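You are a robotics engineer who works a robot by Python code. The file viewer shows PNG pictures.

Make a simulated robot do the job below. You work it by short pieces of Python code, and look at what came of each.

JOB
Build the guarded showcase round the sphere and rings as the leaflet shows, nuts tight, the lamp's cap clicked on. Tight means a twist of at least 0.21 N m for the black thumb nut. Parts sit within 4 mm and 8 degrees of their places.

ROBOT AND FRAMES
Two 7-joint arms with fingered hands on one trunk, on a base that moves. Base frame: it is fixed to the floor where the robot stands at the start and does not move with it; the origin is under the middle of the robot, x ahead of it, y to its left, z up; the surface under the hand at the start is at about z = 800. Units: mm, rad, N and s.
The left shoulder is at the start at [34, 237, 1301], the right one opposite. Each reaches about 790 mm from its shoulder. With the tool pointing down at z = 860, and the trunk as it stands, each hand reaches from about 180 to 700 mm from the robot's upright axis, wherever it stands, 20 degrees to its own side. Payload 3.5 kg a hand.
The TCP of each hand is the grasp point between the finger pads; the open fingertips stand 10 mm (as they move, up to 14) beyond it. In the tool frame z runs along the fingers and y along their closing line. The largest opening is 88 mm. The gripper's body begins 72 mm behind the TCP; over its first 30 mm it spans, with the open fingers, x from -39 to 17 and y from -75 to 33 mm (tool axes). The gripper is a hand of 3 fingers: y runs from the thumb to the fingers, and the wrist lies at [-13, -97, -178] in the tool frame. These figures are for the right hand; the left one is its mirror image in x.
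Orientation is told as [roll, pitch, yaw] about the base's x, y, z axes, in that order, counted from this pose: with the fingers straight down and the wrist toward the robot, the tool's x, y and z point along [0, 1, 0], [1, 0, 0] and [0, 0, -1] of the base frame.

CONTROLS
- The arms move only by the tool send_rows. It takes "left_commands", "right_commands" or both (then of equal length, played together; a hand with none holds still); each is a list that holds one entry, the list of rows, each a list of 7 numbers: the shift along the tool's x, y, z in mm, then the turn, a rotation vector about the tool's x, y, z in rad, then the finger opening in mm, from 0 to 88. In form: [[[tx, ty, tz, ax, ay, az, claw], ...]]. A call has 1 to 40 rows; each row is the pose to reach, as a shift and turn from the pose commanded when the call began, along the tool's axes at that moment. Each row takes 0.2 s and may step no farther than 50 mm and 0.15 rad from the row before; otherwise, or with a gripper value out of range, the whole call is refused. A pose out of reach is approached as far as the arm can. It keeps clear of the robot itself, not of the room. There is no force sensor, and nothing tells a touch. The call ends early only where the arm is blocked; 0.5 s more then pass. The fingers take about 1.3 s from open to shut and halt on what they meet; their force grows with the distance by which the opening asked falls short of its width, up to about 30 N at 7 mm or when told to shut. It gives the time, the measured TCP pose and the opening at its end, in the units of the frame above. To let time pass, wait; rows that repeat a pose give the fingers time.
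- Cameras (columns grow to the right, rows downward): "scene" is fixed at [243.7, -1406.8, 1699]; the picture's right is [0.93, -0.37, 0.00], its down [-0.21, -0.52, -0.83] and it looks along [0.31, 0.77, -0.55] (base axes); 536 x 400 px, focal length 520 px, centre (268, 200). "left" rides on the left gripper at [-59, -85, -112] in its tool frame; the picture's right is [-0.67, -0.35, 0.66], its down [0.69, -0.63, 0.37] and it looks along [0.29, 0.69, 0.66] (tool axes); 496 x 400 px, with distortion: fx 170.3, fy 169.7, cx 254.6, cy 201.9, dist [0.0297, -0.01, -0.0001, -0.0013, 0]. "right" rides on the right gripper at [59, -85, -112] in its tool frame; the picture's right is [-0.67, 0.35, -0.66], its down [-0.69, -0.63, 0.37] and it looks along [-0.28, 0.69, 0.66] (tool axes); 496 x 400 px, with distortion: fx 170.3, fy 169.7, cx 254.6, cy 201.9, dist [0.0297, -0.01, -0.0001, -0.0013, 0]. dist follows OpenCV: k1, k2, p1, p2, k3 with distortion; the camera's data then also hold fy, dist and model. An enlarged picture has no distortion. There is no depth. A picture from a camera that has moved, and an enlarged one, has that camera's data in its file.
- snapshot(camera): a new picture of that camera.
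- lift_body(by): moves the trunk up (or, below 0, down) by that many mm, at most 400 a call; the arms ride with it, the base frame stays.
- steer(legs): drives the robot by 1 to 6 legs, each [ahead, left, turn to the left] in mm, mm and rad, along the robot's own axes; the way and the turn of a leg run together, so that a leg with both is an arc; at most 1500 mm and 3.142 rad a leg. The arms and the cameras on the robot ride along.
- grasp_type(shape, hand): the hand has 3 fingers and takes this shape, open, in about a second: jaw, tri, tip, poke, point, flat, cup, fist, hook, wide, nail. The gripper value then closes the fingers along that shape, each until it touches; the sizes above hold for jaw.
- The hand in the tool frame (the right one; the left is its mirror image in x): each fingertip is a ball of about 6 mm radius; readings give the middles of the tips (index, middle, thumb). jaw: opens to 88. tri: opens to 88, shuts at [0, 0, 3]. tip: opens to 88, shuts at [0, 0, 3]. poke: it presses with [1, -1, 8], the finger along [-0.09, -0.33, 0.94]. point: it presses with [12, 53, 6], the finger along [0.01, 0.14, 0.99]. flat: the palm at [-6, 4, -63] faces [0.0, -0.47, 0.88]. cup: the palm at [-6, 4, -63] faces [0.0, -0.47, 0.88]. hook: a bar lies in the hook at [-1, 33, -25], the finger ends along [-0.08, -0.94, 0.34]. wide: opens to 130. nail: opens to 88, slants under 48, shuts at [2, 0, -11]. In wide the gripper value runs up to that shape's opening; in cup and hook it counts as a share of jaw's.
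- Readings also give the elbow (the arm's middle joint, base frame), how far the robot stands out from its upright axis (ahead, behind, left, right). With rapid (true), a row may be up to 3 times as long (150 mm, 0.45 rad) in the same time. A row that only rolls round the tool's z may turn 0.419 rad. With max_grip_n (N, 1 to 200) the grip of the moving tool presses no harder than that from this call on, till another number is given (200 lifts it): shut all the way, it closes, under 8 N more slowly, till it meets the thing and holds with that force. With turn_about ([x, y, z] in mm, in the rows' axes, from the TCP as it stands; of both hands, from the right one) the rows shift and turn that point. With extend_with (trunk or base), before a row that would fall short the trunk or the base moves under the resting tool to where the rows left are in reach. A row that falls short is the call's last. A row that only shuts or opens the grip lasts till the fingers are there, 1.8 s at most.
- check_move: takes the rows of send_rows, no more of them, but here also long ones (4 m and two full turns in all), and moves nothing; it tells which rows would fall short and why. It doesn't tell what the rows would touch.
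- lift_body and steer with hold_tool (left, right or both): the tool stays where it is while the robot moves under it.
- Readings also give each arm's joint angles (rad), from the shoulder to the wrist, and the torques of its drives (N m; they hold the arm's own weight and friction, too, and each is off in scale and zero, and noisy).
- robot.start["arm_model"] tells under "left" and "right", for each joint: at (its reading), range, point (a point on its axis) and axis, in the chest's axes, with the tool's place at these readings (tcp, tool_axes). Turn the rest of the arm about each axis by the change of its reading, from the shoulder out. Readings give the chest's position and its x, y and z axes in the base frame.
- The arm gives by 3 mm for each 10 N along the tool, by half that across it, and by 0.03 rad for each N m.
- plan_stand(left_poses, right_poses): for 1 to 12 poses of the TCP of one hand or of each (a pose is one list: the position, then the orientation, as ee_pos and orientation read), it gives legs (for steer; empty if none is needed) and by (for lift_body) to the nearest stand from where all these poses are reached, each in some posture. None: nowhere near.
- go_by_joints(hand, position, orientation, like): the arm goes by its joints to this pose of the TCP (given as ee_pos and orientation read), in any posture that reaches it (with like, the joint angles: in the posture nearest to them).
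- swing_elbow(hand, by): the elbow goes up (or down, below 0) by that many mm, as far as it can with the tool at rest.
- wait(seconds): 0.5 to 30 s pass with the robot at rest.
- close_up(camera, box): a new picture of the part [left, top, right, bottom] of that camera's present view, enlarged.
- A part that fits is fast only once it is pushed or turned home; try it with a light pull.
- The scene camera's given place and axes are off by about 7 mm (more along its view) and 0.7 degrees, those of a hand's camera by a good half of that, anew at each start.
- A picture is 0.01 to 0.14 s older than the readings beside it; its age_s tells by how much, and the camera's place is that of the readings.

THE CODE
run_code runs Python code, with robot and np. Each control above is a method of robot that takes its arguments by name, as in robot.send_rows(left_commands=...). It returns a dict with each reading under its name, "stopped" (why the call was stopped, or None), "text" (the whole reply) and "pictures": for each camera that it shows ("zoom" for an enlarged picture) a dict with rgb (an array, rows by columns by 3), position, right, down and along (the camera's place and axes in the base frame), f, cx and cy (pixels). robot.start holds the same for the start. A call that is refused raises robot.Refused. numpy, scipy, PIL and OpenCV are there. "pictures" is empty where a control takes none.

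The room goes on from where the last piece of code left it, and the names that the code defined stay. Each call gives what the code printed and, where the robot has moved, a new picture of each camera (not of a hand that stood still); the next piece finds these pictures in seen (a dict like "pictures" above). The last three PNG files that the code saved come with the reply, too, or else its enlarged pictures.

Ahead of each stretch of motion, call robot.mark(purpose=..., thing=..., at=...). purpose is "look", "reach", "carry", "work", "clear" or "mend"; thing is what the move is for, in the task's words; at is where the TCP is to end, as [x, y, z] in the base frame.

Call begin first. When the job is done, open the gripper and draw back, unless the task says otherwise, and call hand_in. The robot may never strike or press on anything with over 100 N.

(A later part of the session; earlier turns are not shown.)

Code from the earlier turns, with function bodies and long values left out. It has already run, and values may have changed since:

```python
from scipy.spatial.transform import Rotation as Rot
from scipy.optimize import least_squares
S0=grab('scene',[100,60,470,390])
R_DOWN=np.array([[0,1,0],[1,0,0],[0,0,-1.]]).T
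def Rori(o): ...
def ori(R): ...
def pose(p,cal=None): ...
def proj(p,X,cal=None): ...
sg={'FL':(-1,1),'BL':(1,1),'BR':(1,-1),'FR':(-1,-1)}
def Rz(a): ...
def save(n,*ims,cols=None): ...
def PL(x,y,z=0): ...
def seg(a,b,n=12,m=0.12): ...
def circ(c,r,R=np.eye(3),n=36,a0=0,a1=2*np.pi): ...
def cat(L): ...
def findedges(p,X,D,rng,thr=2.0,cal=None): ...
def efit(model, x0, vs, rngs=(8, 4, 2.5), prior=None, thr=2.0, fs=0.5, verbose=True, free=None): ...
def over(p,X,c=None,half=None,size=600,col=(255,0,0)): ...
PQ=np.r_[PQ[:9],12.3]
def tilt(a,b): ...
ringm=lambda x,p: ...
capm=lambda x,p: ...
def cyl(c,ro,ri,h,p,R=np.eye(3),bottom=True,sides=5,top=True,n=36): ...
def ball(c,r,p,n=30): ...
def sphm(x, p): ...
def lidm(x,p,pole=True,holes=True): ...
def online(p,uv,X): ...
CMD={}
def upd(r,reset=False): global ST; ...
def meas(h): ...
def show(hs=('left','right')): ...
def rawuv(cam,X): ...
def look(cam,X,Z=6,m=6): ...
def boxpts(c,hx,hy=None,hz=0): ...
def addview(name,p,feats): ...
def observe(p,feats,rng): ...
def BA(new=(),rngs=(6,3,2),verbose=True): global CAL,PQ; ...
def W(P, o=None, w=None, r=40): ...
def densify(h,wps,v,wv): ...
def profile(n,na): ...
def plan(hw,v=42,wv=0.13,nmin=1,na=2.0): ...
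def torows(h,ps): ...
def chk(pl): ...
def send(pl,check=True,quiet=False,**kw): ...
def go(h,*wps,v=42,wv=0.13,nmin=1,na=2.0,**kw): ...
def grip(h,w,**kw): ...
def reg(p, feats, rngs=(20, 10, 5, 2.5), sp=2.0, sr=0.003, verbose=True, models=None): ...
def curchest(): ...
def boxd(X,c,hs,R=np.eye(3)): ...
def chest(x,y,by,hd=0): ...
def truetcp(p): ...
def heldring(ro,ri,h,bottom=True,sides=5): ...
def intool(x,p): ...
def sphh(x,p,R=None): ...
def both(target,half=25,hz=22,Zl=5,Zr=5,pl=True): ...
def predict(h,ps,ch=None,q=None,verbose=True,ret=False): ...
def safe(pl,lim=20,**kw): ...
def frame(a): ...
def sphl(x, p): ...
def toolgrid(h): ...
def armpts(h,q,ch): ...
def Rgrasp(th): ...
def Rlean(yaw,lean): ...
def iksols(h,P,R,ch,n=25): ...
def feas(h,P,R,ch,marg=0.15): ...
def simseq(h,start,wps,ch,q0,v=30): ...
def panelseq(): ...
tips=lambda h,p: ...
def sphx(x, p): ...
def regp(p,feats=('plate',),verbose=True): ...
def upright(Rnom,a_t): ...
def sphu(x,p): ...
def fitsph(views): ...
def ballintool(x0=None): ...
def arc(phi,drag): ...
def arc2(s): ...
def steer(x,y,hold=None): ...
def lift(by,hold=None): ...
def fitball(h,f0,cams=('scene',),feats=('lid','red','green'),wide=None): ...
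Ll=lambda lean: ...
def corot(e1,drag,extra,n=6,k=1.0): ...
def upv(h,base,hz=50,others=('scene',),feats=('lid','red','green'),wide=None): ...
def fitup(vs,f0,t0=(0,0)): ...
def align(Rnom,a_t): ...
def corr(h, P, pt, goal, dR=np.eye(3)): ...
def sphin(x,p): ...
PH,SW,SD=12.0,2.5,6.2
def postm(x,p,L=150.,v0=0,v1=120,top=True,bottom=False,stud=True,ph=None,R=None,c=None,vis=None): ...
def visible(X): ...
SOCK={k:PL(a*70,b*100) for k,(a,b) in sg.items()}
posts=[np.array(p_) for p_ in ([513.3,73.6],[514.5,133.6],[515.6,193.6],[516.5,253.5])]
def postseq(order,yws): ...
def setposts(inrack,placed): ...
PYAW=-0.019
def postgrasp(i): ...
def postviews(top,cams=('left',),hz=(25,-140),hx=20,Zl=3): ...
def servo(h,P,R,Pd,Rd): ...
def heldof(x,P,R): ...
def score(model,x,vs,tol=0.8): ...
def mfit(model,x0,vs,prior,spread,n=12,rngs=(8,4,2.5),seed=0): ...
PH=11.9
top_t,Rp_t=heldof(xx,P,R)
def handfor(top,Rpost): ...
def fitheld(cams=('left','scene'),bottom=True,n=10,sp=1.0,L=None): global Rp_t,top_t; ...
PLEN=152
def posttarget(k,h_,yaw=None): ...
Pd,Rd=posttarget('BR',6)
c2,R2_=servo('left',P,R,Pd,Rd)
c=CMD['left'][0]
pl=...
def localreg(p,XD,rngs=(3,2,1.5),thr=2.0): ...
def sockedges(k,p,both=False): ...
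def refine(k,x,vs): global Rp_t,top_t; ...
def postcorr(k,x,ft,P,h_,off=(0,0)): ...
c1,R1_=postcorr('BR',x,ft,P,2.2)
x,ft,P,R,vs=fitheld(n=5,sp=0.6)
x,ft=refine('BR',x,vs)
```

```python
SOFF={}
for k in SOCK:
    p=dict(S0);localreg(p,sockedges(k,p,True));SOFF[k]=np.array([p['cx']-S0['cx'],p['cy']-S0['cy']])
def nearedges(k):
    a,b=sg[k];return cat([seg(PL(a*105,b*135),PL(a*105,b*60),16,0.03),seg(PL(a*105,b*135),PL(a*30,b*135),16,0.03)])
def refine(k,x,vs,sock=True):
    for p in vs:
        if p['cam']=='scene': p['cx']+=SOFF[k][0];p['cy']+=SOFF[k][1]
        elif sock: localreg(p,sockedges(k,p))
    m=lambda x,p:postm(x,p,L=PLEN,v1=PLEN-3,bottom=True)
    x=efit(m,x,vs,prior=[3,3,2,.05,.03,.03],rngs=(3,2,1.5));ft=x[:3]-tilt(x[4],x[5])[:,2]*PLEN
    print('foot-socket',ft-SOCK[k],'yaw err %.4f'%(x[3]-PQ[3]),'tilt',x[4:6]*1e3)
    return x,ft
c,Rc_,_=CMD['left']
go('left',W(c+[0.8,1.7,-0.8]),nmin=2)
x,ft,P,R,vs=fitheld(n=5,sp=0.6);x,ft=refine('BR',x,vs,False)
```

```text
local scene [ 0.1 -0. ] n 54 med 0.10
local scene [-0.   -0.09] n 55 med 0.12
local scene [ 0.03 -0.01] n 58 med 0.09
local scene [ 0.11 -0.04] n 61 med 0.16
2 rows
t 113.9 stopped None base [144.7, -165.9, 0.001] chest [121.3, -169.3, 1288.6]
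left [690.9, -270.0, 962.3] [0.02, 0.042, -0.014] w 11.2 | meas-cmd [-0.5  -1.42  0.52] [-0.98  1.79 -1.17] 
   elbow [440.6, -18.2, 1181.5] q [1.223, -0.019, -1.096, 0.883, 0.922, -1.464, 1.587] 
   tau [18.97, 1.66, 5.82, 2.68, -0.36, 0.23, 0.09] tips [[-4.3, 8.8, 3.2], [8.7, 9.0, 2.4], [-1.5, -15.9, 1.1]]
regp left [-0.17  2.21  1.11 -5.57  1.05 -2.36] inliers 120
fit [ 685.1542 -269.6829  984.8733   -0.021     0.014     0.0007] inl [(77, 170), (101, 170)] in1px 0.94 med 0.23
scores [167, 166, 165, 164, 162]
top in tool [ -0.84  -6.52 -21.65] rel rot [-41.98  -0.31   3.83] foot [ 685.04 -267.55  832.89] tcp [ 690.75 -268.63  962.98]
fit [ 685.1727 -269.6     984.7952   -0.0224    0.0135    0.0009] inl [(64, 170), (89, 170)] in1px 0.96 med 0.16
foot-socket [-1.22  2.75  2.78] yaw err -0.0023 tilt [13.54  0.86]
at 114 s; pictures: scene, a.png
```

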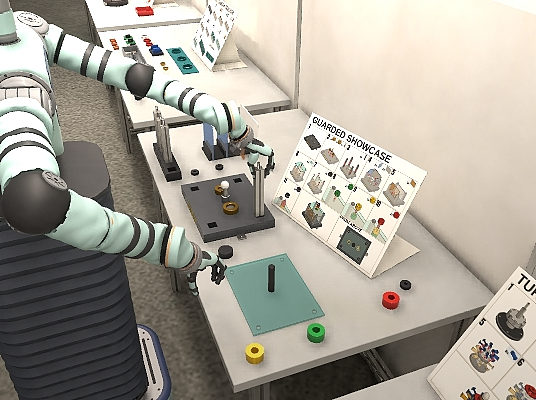

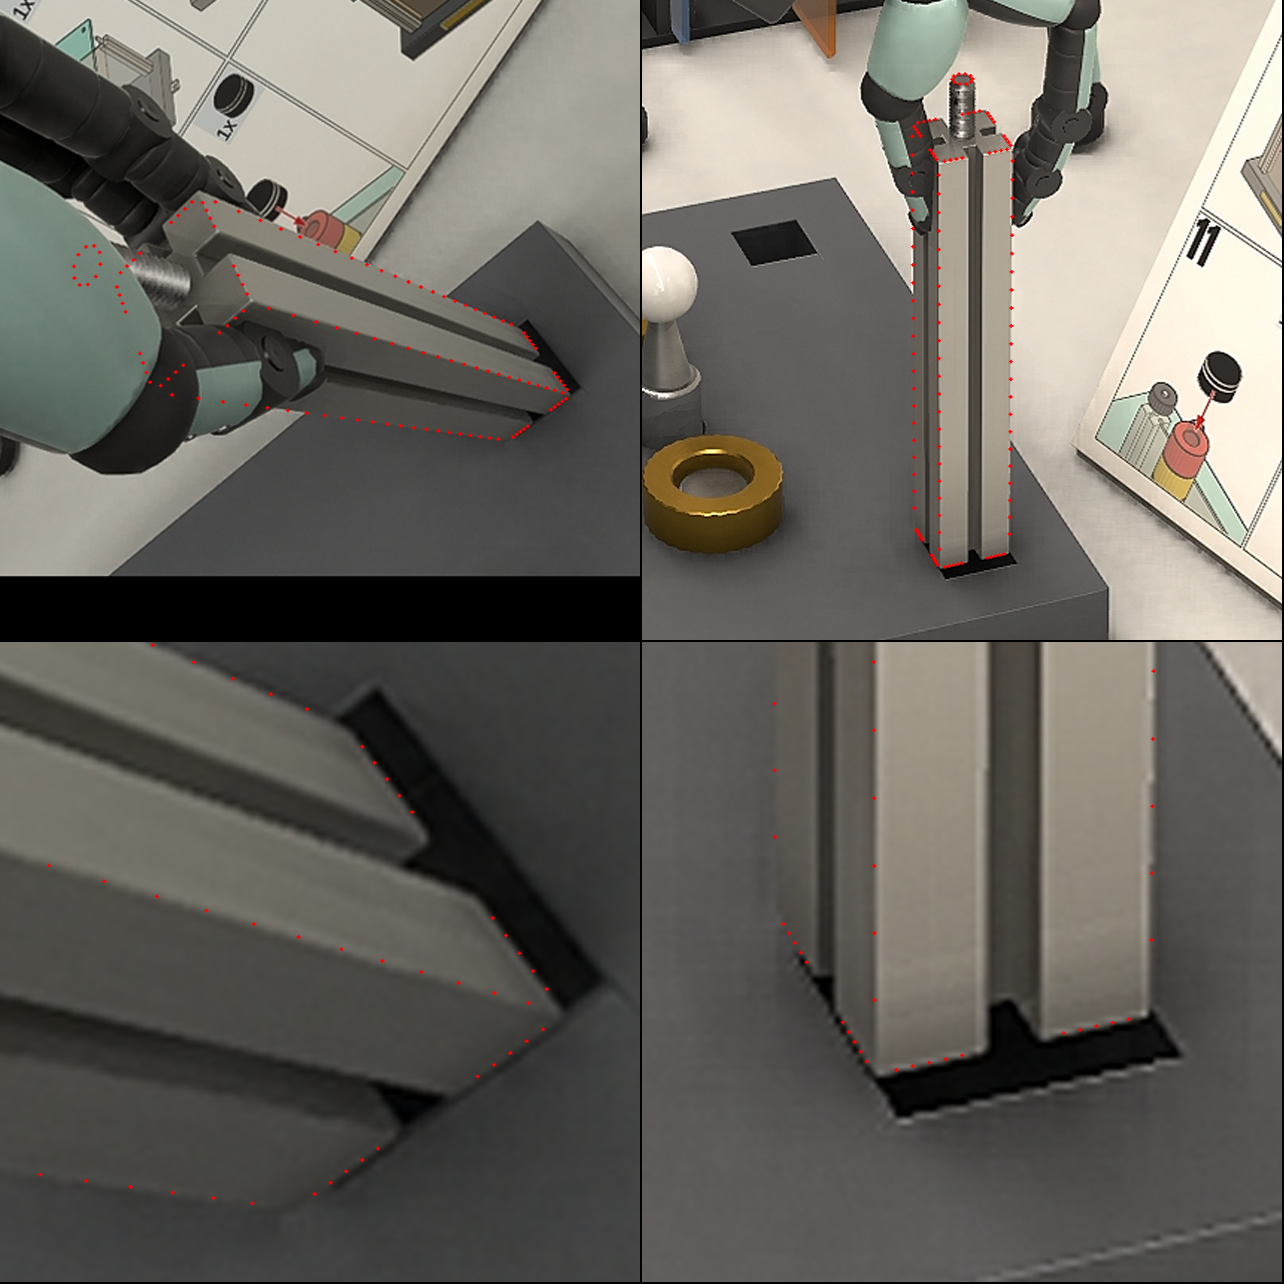

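```python
def footpose(k,off,h_,th,u=(-1,-1)):
    Rp=Rz(PQ[3]);uu=Rp@np.r_[np.array(u)/np.linalg.norm(u),0]
    Rpost=Rot.from_rotvec(np.cross([0,0,1.],uu)*th).as_matrix()@Rp
    return SOCK[k]+Rp@np.r_[-np.array(u)*off,h_],Rpost
def cmdfor(fp,x,ft,P):
    dR=fp[1]@(tilt(x[4],x[5])@Rz(x[3])).T;return corr('left',P,ft,fp[0],dR)
def rowsfor(states,k,x,ft,P,u=(-1,-1)): return {'left':[(*cmdfor(footpose(k,*s,u),x,ft,P),0) for s in states]}
def state(k,x,ft,u=(-1,-1)):
    Rp=tilt(x[4],x[5])@Rz(x[3]);cn=ft+Rp@np.r_[np.array(u)*PH,0];d=Rz(-PQ[3])@(cn-SOCK[k])
    print('corner gaps',12.25-d[:2]*u,'corner z',d[2],'centre z',ft[2]-SOCK[k][2]);return 12.25-d[:2]*u,d[2]
pl=plan({'left':[W(*cmdfor(footpose('BR',2,3.4,0.125),x,ft,P),0,1),W(*cmdfor(footpose('BR',2,1.2,0.125),x,ft,P))]},v=6,wv=0.045)
safe(pl)
x,ft,P,R,vs=fitheld(n=5,sp=0.6);x,ft=refine('BR',x,vs,False);state('BR',x,ft)
```

```text
left end elbow [ 433.42  -37.2  1178.57] q [ 1.23 -0.07 -1.16  0.87  0.83 -1.51  1.68] bad [] column 142 
   near: {}
5 rows
t 115.4 stopped None base [144.7, -165.9, 0.001] chest [120.9, -169.9, 1287.8]
left [684.3, -279.8, 960.9] [0.099, -0.046, -0.013] w 11.3 | meas-cmd [ 1.48 -0.93  1.14] [ 4.01  3.99 -1.34] 
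   elbow [442.6, -31.5, 1198.2] q [1.312, -0.035, -1.314, 0.895, 0.977, -1.48, 1.747] 
   tau [18.33, 2.17, 5.16, 1.19, -0.52, -0.05, 0.19] tips [[-4.5, 7.8, 3.2], [8.3, 10.6, 1.5], [0.9, -15.6, 1.7]]
regp left [ 1.31  0.41  0.55 -1.14  0.29 -0.1 ] inliers 111
fit [ 681.1878 -280.7323  981.0444    0.1705    0.1077   -0.0769] inl [(54, 170), (69, 170)] in1px 0.89 med 0.12
scores [100, 88, 85, 85, 69]
top in tool [  0.68  -3.48 -19.91] rel rot [ -30.83    8.06 -182.49] foot [ 692.85 -264.4   830.37] tcp [ 685.59 -279.52  961.35]
fit [ 681.2076 -280.7263  980.9669    0.1706    0.1075   -0.0764] inl [(50, 170), (57, 170)] in1px 0.94 med 0.10
foot-socket [6.52 5.87 0.25] yaw err 0.1907 tilt [107.52 -76.39]
corner gaps [9.3  4.43] corner z -1.9599025470433842 centre z 0.25333691462481056
at 115 s; pictures: scene, left, a.png
```

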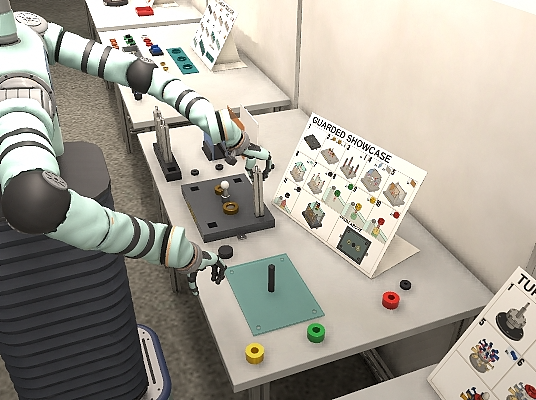

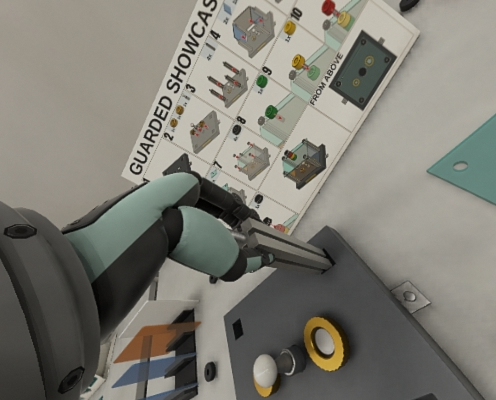

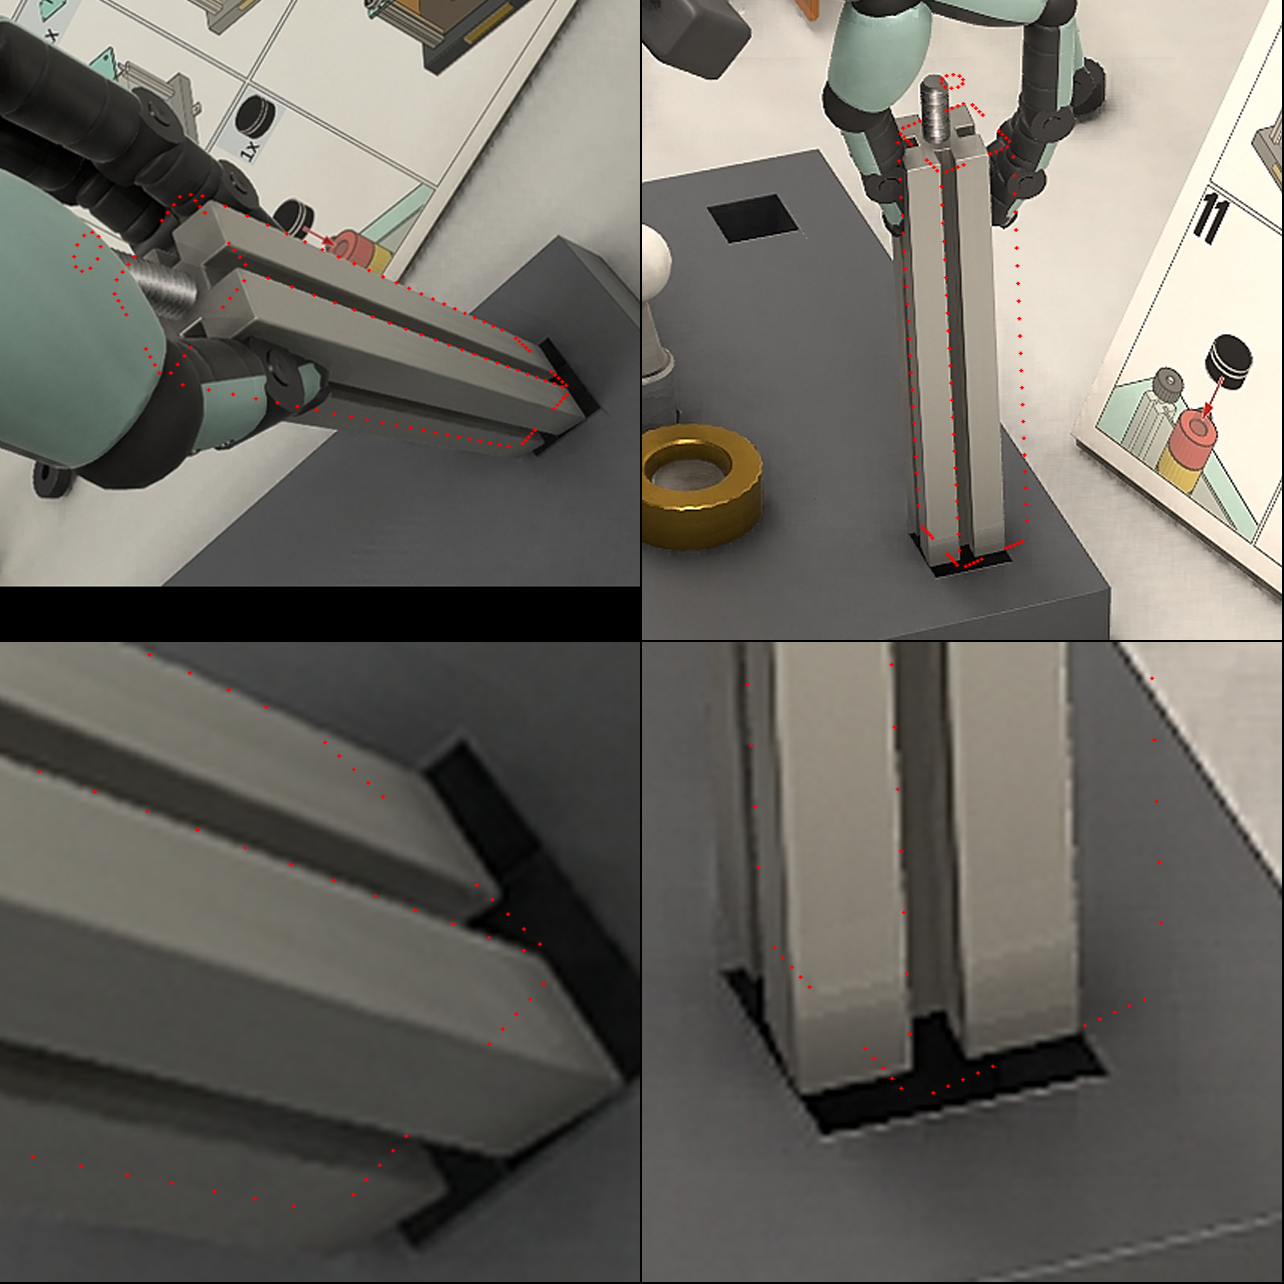

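```python
def postm(x,p,L=152.,v0=0,v1=120,top=True,bottom=False,stud=True,ph=None):
    ph=ph or PH
    c=np.array(x[:3]);R=tilt(x[4],x[5])@Rz(x[3]);o,_=pose(p);v=R.T@(o-c);A=[];B=[];N=[];M_=[];ON=[]
    dirs=[np.array(d) for d in((1,0),(0,1),(-1,0),(0,-1))];fv=[(v[:2]@d)>ph+3 for d in dirs]
    def add(a,za,b,zb,n,m,on=True): A.append((*a,za));B.append((*b,zb));N.append(n);M_.append(m);ON.append(on)
    for i,d in enumerate(dirs):
        t=np.array([-d[1],d[0]]);e=d*ph+t*ph
        add(e,-v0,e,-v1,20,0.03,fv[i] or fv[(i+1)%4])
        for s_ in(-1,1):
            if top: add(d*ph+t*s_*SW,0,d*ph+t*s_*ph,0,4,0.2)
            if bottom: add(d*ph+t*s_*SW,-L,d*ph+t*s_*ph,-L,5,0.2,fv[i])
            add(d*ph+t*s_*SW,-v0,d*ph+t*s_*SW,-v1,10,0.05,fv[i])
    A=np.array(A);B=np.array(B);idx=np.repeat(np.arange(len(N)),N);tt=np.concatenate([np.linspace(m,1-m,n) for n,m in zip(N,M_)])
    X=c+(A[idx]+(B-A)[idx]*tt[:,None])@R.T;D=((B-A)/np.linalg.norm(B-A,axis=1,keepdims=True))[idx]@R.T
    X[~np.array(ON)[idx]]=o+np.array([0,0,1e4])
    return cat([(X,D),circ(c+R[:,2]*20,3.1,R,10)]) if stud else (X,D)
m=lambda x,p:postm(x,p,L=PLEN,v1=PLEN-3,bottom=True)
f0=SOCK['BR']+[1,4,1];x0=np.r_[f0+tilt(0.1,-0.075)[:,2]*PLEN,-0.02,0.1,-0.075]
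x=mfit(m,x0,vs,[3,3,2,.05,.03,.03],np.array([1,1,1,.02,.008,.008]),n=12);ft=x[:3]-tilt(x[4],x[5])[:,2]*PLEN
top_t,Rp_t=heldof(x,P,R);print(top_t,Rot.from_matrix(Rp_t@R_DOWN).as_rotvec()*1e3,ft-SOCK['BR']);state('BR',x,ft)
save('a.png',*[over(p,visible(m(x,p)[0]),size=640) for p in vs],*[over(p,visible(m(x,p)[0]),c=ft,half=p['f']*26/np.linalg.norm(ft-p['position']),size=640) for p in vs],cols=len(vs))
```

```text
fit [ 674.8382 -282.7953  983.8028   -0.0929    0.1054   -0.0769] inl [(106, 242), (140, 242)] in1px 0.96 med 0.23
scores [239, 239, 237, 236, 236, 236, 236, 235, 235, 232, 229, 165]
[ -1.16  -9.67 -23.15] [-29.52   9.69  80.86] [0.22 3.48 3.06]
corner gaps [-0.25  4.84] corner z 0.9385568984148448 centre z 3.060754467533684
at 115 s; pictures: a.png
```

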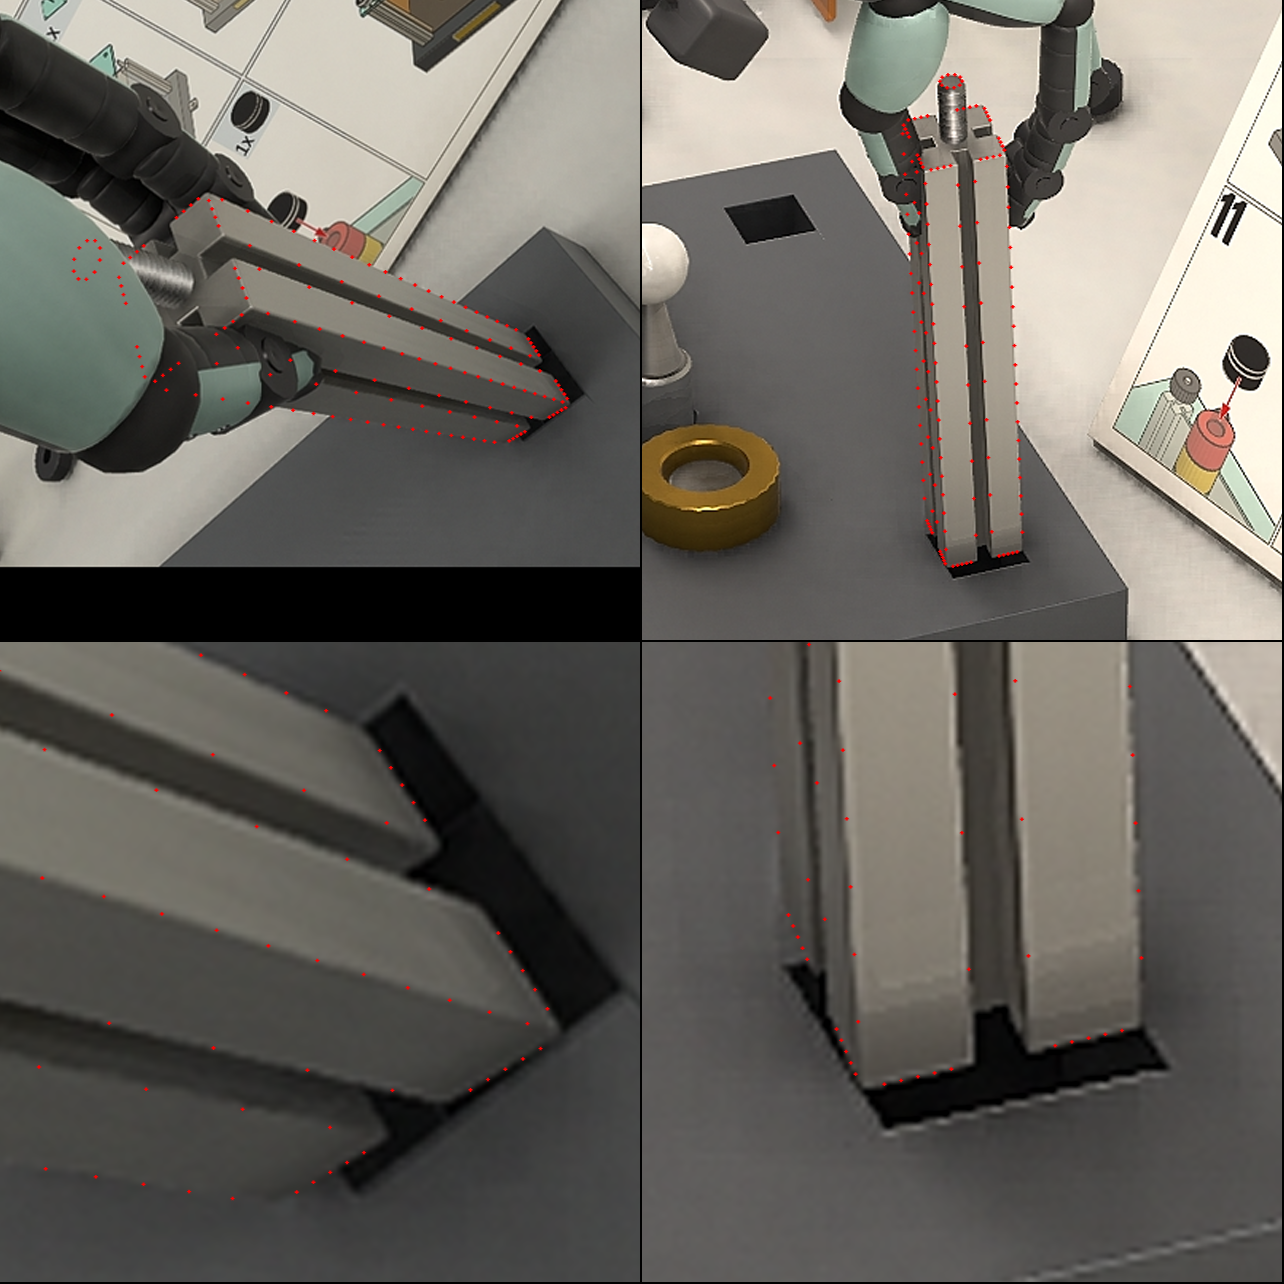

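```python
def fitheld(cams=('left','scene'),bottom=True,n=10,sp=1.0,k=None,quiet=False):
    global top_t,Rp_t
    P,R=meas('left');vs=postviews(P+R@top_t,cams,hz=(25,-155));P,R=truetcp(vs[0]);Rp=R@Rp_t
    yaw=np.arctan2(Rp[1,0],Rp[0,0]);x0=[*(P+R@top_t),yaw,-Rp[1,2],Rp[0,2]]
    v1=PLEN-3 if bottom else 115
    m=lambda x,p:postm(x,p,L=PLEN,v1=v1,bottom=bottom)
    x=mfit(m,x0,vs,[3,3,2,.05,.03,.03],sp*np.array([1,1,1,.035,.008,.008]),n=n)
    top_t,Rp_t=heldof(x,P,R);ft=x[:3]-tilt(x[4],x[5])[:,2]*PLEN
    print('top in tool',top_t,'rel rot',Rot.from_matrix(Rp_t@R_DOWN).as_rotvec()*1e3,'tcp',P)
    if k: print('foot-socket',ft-SOCK[k],'yaw err %.4f'%(x[3]-PQ[3]),'tilt',x[4:6]*1e3)
    fc=ft if bottom else np.r_[ft[:2],832]
    save('a.png',*[over(p,visible(m(x,p)[0]),size=480) for p in vs],*[over(p,visible(m(x,p)[0]),c=fc,half=p['f']*26/np.linalg.norm(fc-p['position']),size=480) for p in vs])
    return x,ft,P,R,vs
def fp2(k,dx,dy,h_,th,dyaw=0,u=(-1,-1)):
    f_,Rp=footpose(k,0,h_,th,u);return f_+Rz(PQ[3])@[dx,dy,0],Rp@Rz(dyaw)
pl=plan({'left':[W(*cmdfor(fp2('BR',0.3,3.0,4.0,0.13,-0.05),x,ft,P),0,1),W(*cmdfor(fp2('BR',-1.1,-1.6,3.8,0.13,-0.03),x,ft,P))]},v=2.2,wv=0.03)
send(pl)
x,ft,P,R,vs=fitheld(n=10,k='BR');state('BR',x,ft)
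```

```text
5 rows
t 116.7 stopped None base [144.7, -165.9, 0.001] chest [120.8, -170.1, 1288.2]
left [680.2, -283.6, 961.1] [0.082, -0.073, 0.024] w 11.3 | meas-cmd [ 0.96 -2.02  0.42] [ 6.2  -1.97 -6.25] 
   elbow [448.5, -39.1, 1211.6] q [1.377, -0.03, -1.449, 0.911, 1.059, -1.456, 1.876] 
   tau [19.46, 2.69, 6.25, 0.73, -0.46, -0.24, 0.2] tips [[-4.5, 7.8, 3.2], [8.3, 10.6, 1.5], [0.9, -15.6, 1.7]]
regp left [-0.02  0.62  0.16 -3.88 -0.36 -2.21] inliers 110
fit [ 671.5933 -284.795   982.4229   -0.0487    0.091    -0.0971] inl [(105, 242), (144, 242)] in1px 0.95 med 0.21
scores [231, 228, 228, 228, 227, 226, 226, 222, 222, 221]
top in tool [  0.7   -7.21 -21.99] rel rot [-25.57  11.59  73.05] tcp [ 680.37 -283.58  961.03]
foot-socket [ 0.04 -0.7   1.73] yaw err -0.0286 tilt [ 91.04 -97.09]
corner gaps [0.18 0.1 ] corner z -0.49954076729216007 centre z 1.7333745304187005
at 117 s; pictures: scene, left, a.png
```

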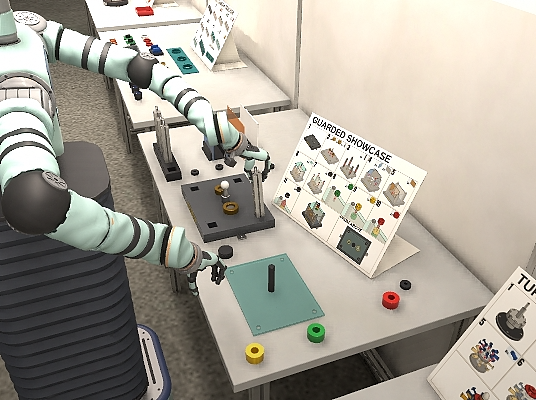

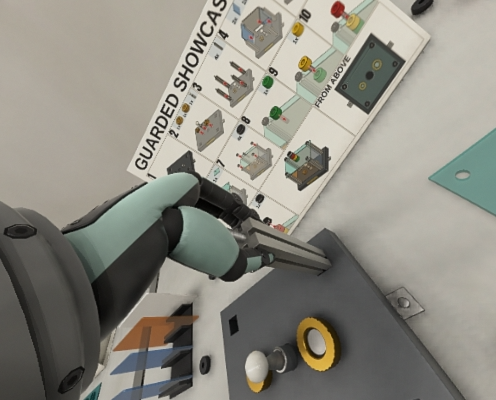

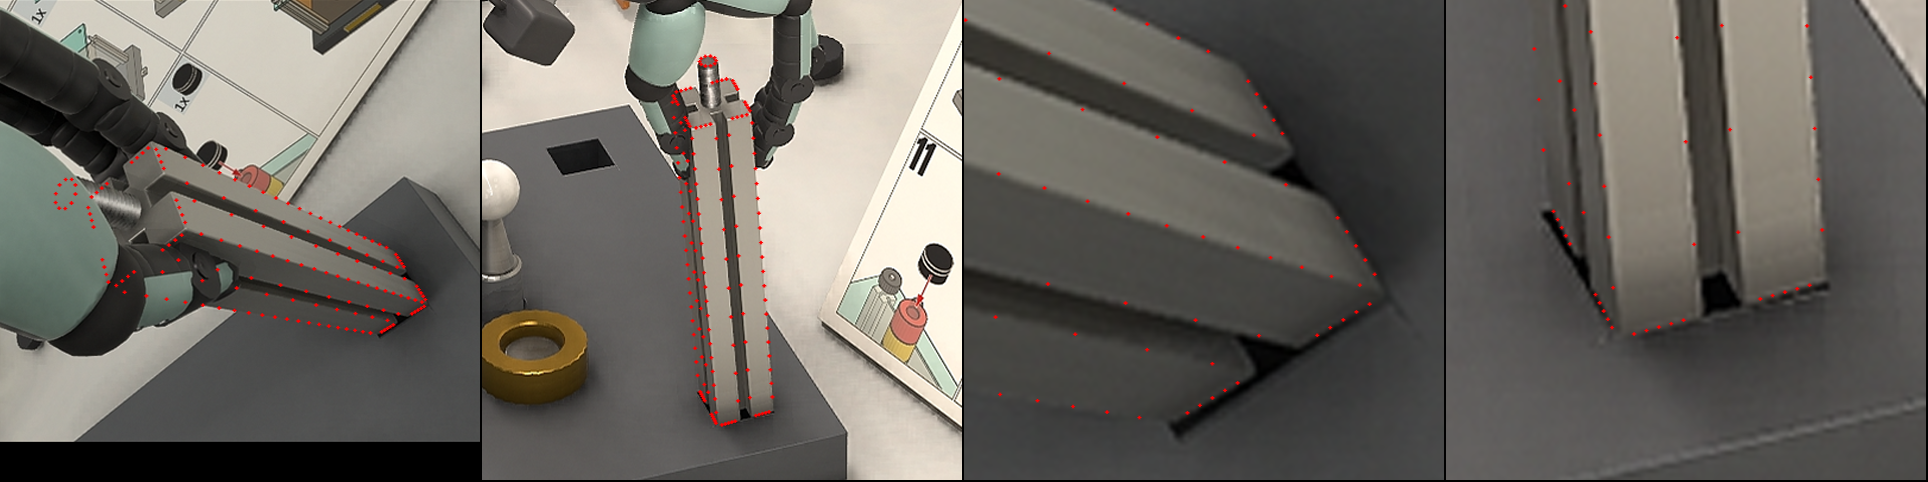

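```python
pl=plan({'left':[W(*cmdfor(fp2('BR',-0.5,-0.8,-2,0.07),x,ft,P),0,3),W(*cmdfor(fp2('BR',0,0,-8,0.0),x,ft,P))]},v=4.5,wv=0.035)
send(pl)
x,ft,P,R,vs=fitheld(n=10,k='BR',bottom=False)
```

```text
6 rows
t 118.2 stopped None base [144.7, -165.9, 0.001] chest [120.8, -169.7, 1288.2]
left [692.7, -268.7, 952.3] [-0.012, 0.026, 0.062] w 11.6 | meas-cmd [0.89 0.17 0.78] [ 0.25 -3.11  0.84] 
   elbow [448.6, -21.5, 1209.7] q [1.346, 0.014, -1.389, 0.866, 1.108, -1.346, 1.777] 
   tau [19.33, 2.79, 6.23, 0.98, -0.41, 0.31, 0.25] tips [[-4.5, 7.8, 3.2], [8.3, 10.6, 1.5], [0.9, -15.6, 1.7]]
regp left [ 0.16  2.89  2.18 -3.81  0.68  1.41] inliers 100
fit [ 688.9578 -262.4144  969.3469    0.0016    0.0101   -0.0057] inl [(33, 202), (121, 202)] in1px 0.89 med 0.15
scores [136, 132, 124, 114, 111, 108, 108, 105, 105, 71]
top in tool [  3.71  -3.9  -15.13] rel rot [-32.44  26.53  61.79] tcp [ 692.69 -266.13  954.18]
foot-socket [  3.56   9.42 -12.68] yaw err 0.0217 tilt [10.14 -5.69]
at 118 s; pictures: scene, left, a.png
```

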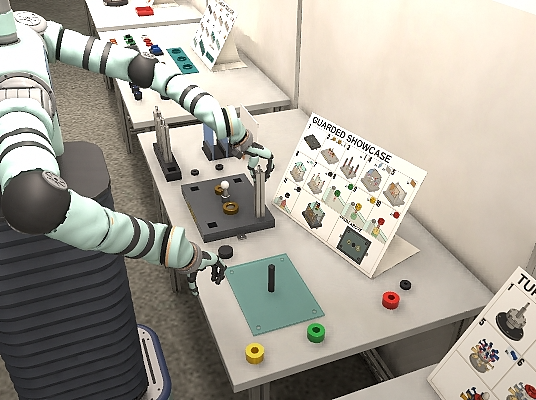

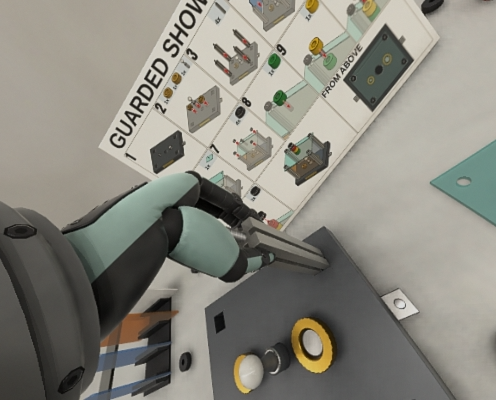

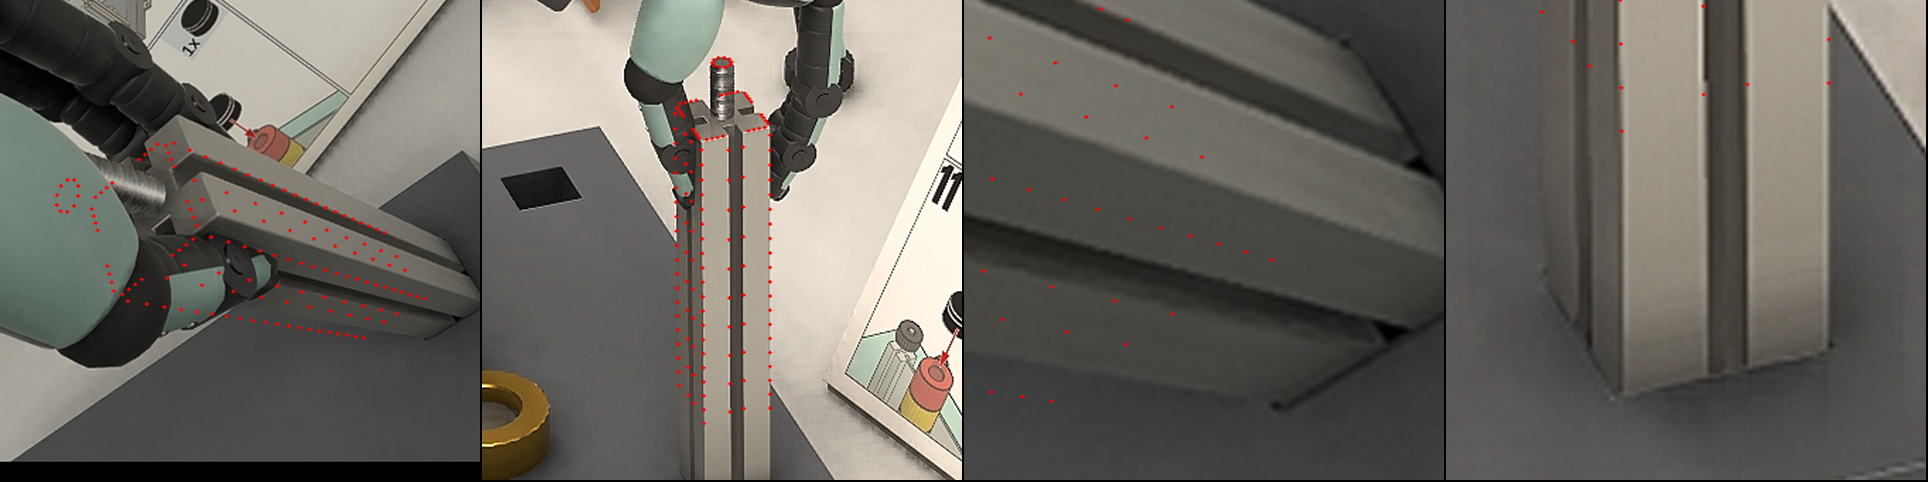

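```python
def inm(k):
    def m(y,p): # top z, yaw, tilt x, tilt y
        a=tilt(y[2],y[3])[:,2];c=SOCK[k]+a*(y[0]-SOCK[k][2])/a[2];return postm([*c,y[1],y[2],y[3]],p,v1=118)
    return m
def insock(k,z0,extra=()):
    p=look('scene',np.vstack([boxpts(SOCK[k],22),boxpts(SOCK[k]+[0,0,z0-830+24],22)]))
    y=mfit(inm(k),[z0,PQ[3],0,0],[p,*extra],[4,.02,.02,.004 if 0 else .02],np.array([2.5,0.01,.005,.008]),n=8,rngs=(6,3,2));return y,p
y,p=insock('BR',974)
c,Rc_,_=CMD['left']
go('left',W(c+[0,0,-(y[0]-958.5)]),v=4.5)
y,p=insock('BR',959);save('a.png',over(p,visible(inm('BR')(y,p)[0]),size=700))
```

```text
fit [974.618   -0.0042   0.0027  -0.0034] inl [(119, 202)] in1px 0.97 med 0.17
scores [114, 114, 113, 98, 95, 92, 87, 85]
5 rows
t 119.4 stopped None base [144.7, -165.9, 0.001] chest [120.7, -169.7, 1288.2]
left [693.2, -270.2, 937.8] [-0.012, 0.026, 0.062] w 11.7 | meas-cmd [ 1.39 -1.33  2.4 ] [ 0.25 -3.11  0.84] 
   elbow [446.3, -29.3, 1201.2] q [1.325, -0.01, -1.401, 0.819, 1.08, -1.304, 1.761] 
   tau [19.22, 2.11, 5.93, 1.01, -0.31, 0.16, 0.19] tips [[-4.5, 7.8, 3.2], [8.3, 10.6, 1.5], [0.9, -15.6, 1.7]]
fit [959.5353  -0.0104  -0.0006  -0.0058] inl [(120, 202)] in1px 0.96 med 0.21
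scores [110, 109, 108, 108, 91, 87, 85, 40]
at 119 s; pictures: scene, left, a.png
```

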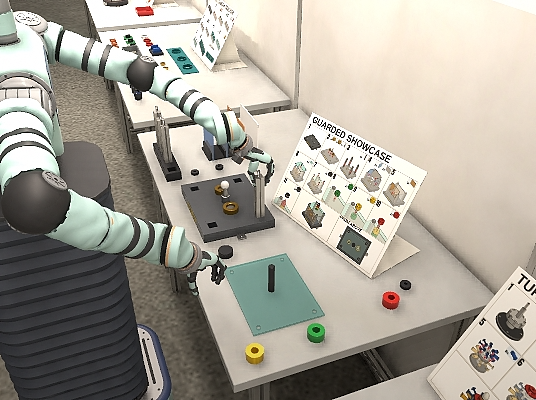

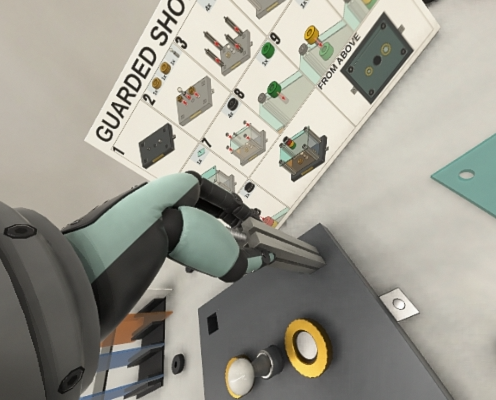

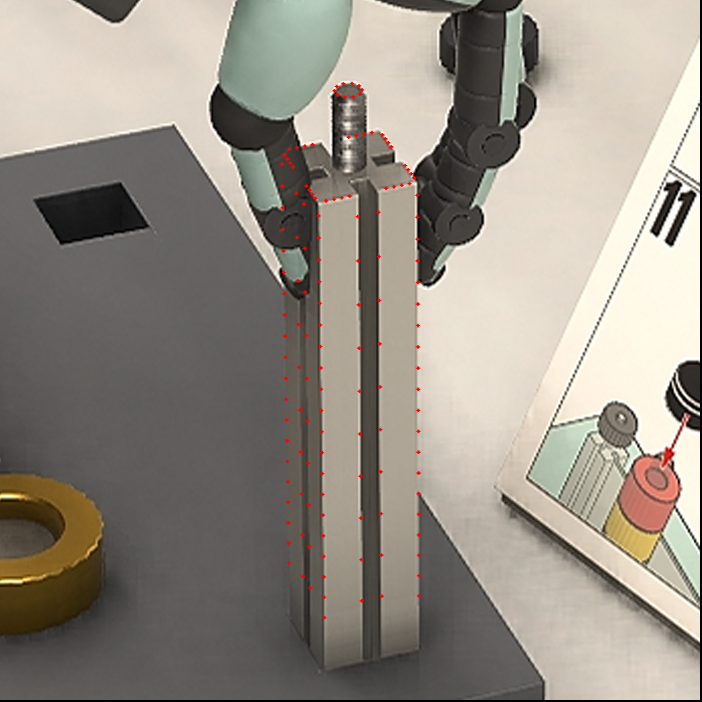

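```python
c,Rc_,_=CMD['left']
robot.mark(purpose='clear',thing='first post',at=[693,-270,1000])
send({'left':[(c+[0,0,-1.2],Rc_,0),(c+[0,0,-2.5],Rc_,0),(c+[0,0,-2.5],Rc_,0),(c+[0,0,-2.5],Rc_,50)]})
y,p=insock('BR',959);save('a.png',over(p,visible(inm('BR')(y,p)[0]),size=700))
```

```text
4 rows
t 121.7 stopped None base [144.7, -165.9, 0.001] chest [120.5, -169.8, 1288.2]
left [692.4, -269.3, 934.8] [-0.009, 0.027, 0.061] w 52.2 | meas-cmd [ 0.59 -0.43  1.9 ] [ 3.18 -1.92 -0.24] 
   elbow [445.7, -28.5, 1199.2] q [1.319, -0.019, -1.403, 0.799, 1.075, -1.293, 1.752] 
   tau [18.56, 1.76, 5.33, 0.66, -0.24, 0.05, 0.15] tips [[-4.5, 31.5, 3.3], [8.8, 31.3, 3.9], [-0.3, -33.1, 3.8]]
fit [958.6174  -0.021   -0.0158   0.0055] inl [(129, 202)] in1px 0.97 med 0.16
scores [129, 129, 128, 128, 128, 125, 104, 94]
at 122 s; pictures: scene, left, a.png
```

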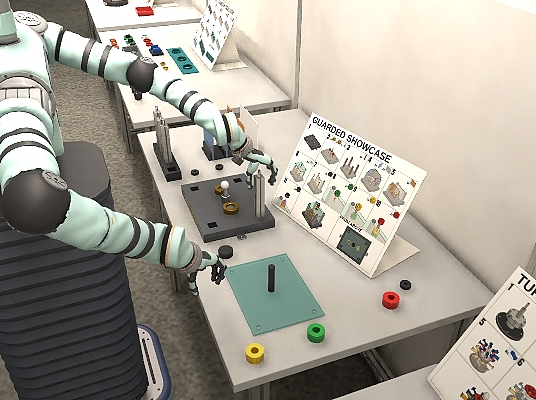

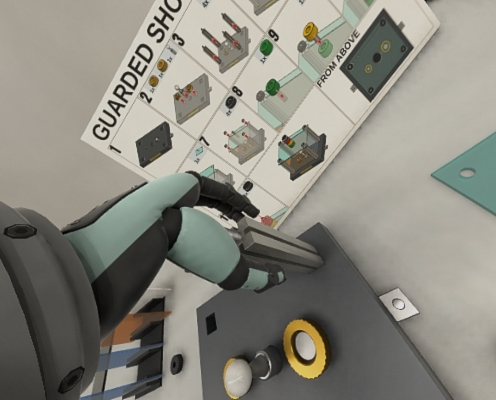

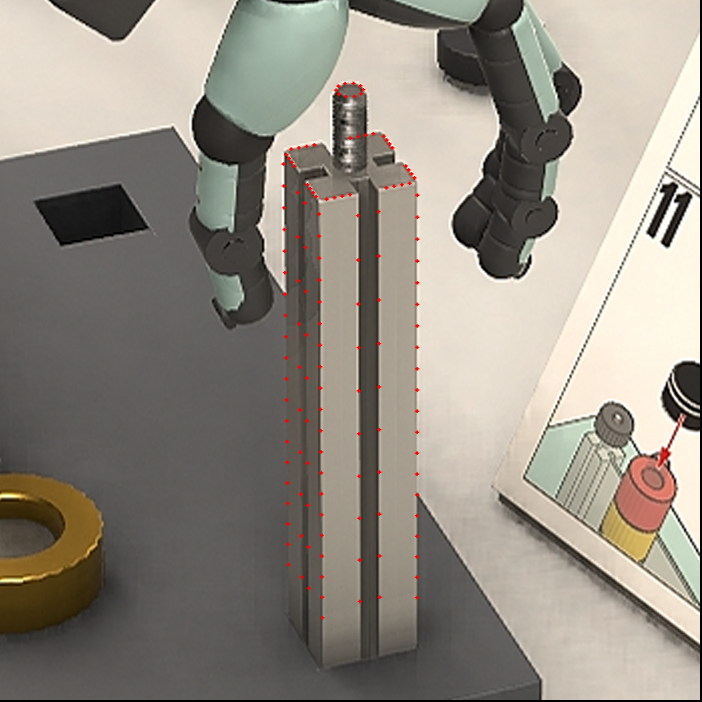

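```python
BIAS={'left':np.array([1.2,-1.0,1.3])}
def approach_post(i,inrack,placed,via=()):
    setposts(inrack,placed);gp,Rg=postgrasp(i);c=CMD['left'][0]
    robot.mark(purpose='reach',thing='next post',at=[float(v) for v in gp])
    g=gp-BIAS['left']
    pl=plan({'left':[W([c[0],c[1],1003],None,48,15),*via,W([g[0],g[1],1003],Rg,48,15),W(g+[0,0,3],Rg,46)]},v=40,na=2.5)
    safe(pl)
    vs=postviews([*posts[i],958],('left','scene'))
    x=mfit(postm,[*posts[i],958,PYAW,0,0],vs,[2,2,2,.03,.01,.01],np.array([.7,.7,.5,.01,.002,.002]),n=4);P,R=truetcp(vs[0]);print(P,ori(R),R.T@(x[:3]-P))
    save('a.png',*[over(p,np.vstack([visible(postm(x,p)[0]),tips('left',vs[0])]),size=600) for p in vs]);return x,P,R
x,P,R=approach_post(1,[2,3],[])
```

```text
left end elbow [ 281.5   350.38 1267.02] q [ 0.77  1.43 -1.39  2.21  0.6  -1.01  1.79] bad [] column 163 
   near: {'post2': (25, 15, 'palm')}
16 rows
t 126.0 stopped None base [144.7, -165.9, 0.001] chest [119.7, -167.3, 1286.6]
left [518.9, 133.8, 935.8] [0.004, 0.0, -0.018] w 46.3 | meas-cmd [ 4.41 -0.18 -0.9 ] [ 4.   -0.07  1.  ] 
   elbow [291.1, 349.4, 1270.7] q [0.819, 1.436, -1.44, 2.215, 0.597, -1.014, 1.806] 
   tau [9.99, 6.49, 6.27, 1.31, -0.27, -0.05, 0.18] tips [[-4.7, 28.5, 3.7], [8.6, 28.5, 2.9], [-0.5, -28.8, 2.4]]
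regp left [-0.16  1.19  0.59 -0.57  2.21  0.96] inliers 129
fit [514.6605 134.2475 958.3845  -0.0285   0.0018   0.0004] inl [(100, 202), (125, 202)] in1px 0.91 med 0.32
scores [184, 182, 182, 181]
[518.44 135.01 936.17] [ 0.    0.   -0.02] [ -0.75  -3.81 -22.21]
at 126 s; pictures: scene, left, a.png
```

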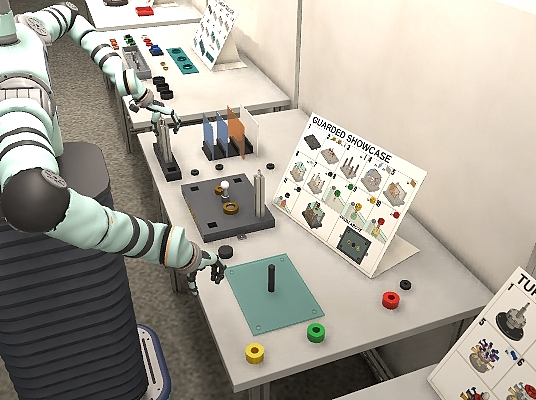

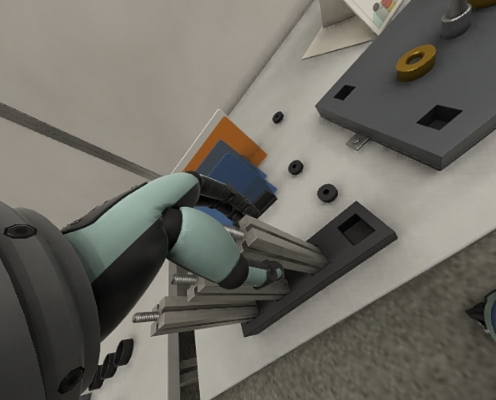

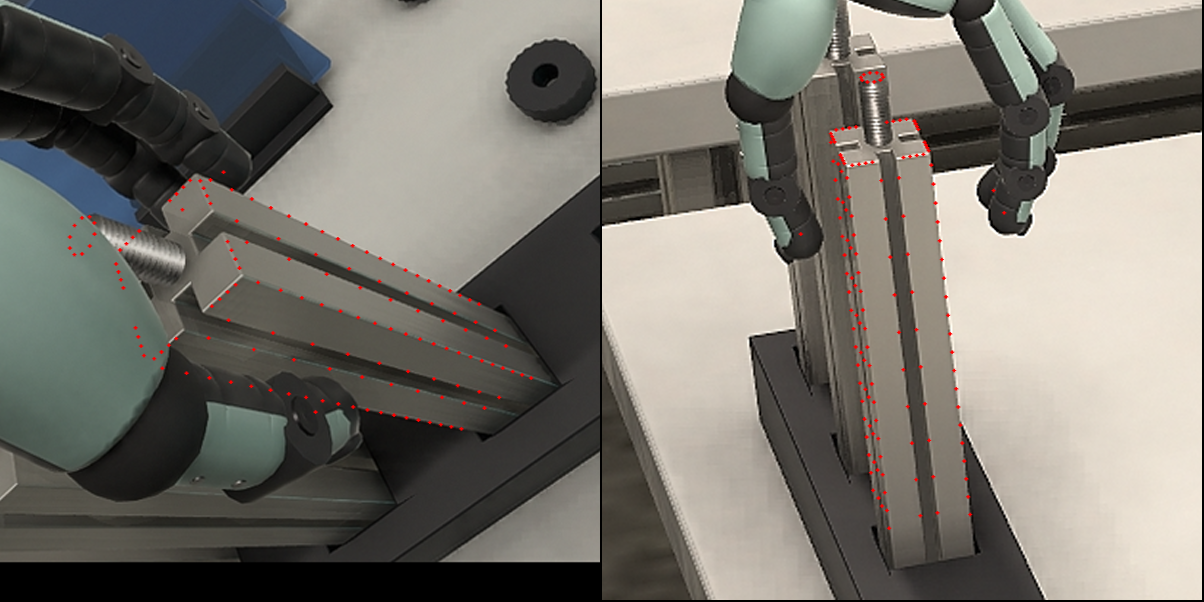

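```python
pt_t=np.array([0.7,-2.8,0])
def grasp_post(x,P,R,F=8):
    global top_t,Rp_t
    Rg=Rori([0,0,x[3]]);c2,R2_=servo('left',P,R,np.r_[x[:2],935]-Rg@pt_t,Rg)
    send({'left':[(c2,R2_,34),(c2,R2_,0)]},max_grip_n=F)
    P,R=meas('left');top_t,Rp_t=heldof(x,P,R)
    return fitheld(bottom=False,n=10,sp=1.3)
x,ft,P,R,vs=grasp_post(x,P,R)
```

```text
2 rows
t 127.8 stopped None base [144.7, -165.9, 0.001] chest [119.7, -167.2, 1286.6]
left [516.7, 131.7, 934.7] [-0.003, -0.001, -0.032] w 14.6 | meas-cmd [ 3.21 -0.73 -0.83] [ 0.43  1.19 -1.59] 
   elbow [288.2, 351.6, 1270.9] q [0.81, 1.44, -1.44, 2.218, 0.581, -0.997, 1.801] 
   tau [9.15, 6.55, 5.95, 1.28, -0.33, 0.13, 0.19] tips [[-4.6, 11.9, 3.1], [9.8, 10.9, 2.7], [-0.1, -15.9, 1.3]]
regp left [-0.17  0.71  0.05 -0.68  1.97  0.1 ] inliers 128
fit [510.6357 134.1174 958.7381  -0.0135   0.0038  -0.0209] inl [(97, 202), (125, 202)] in1px 0.88 med 0.27
scores [181, 180, 179, 177, 177, 177, 176, 156, 93, 61]
top in tool [  1.5   -5.74 -24.19] rel rot [-21.74   8.06 -18.38] tcp [516.3  132.34 934.54]
at 128 s; pictures: scene, left, a.png
```

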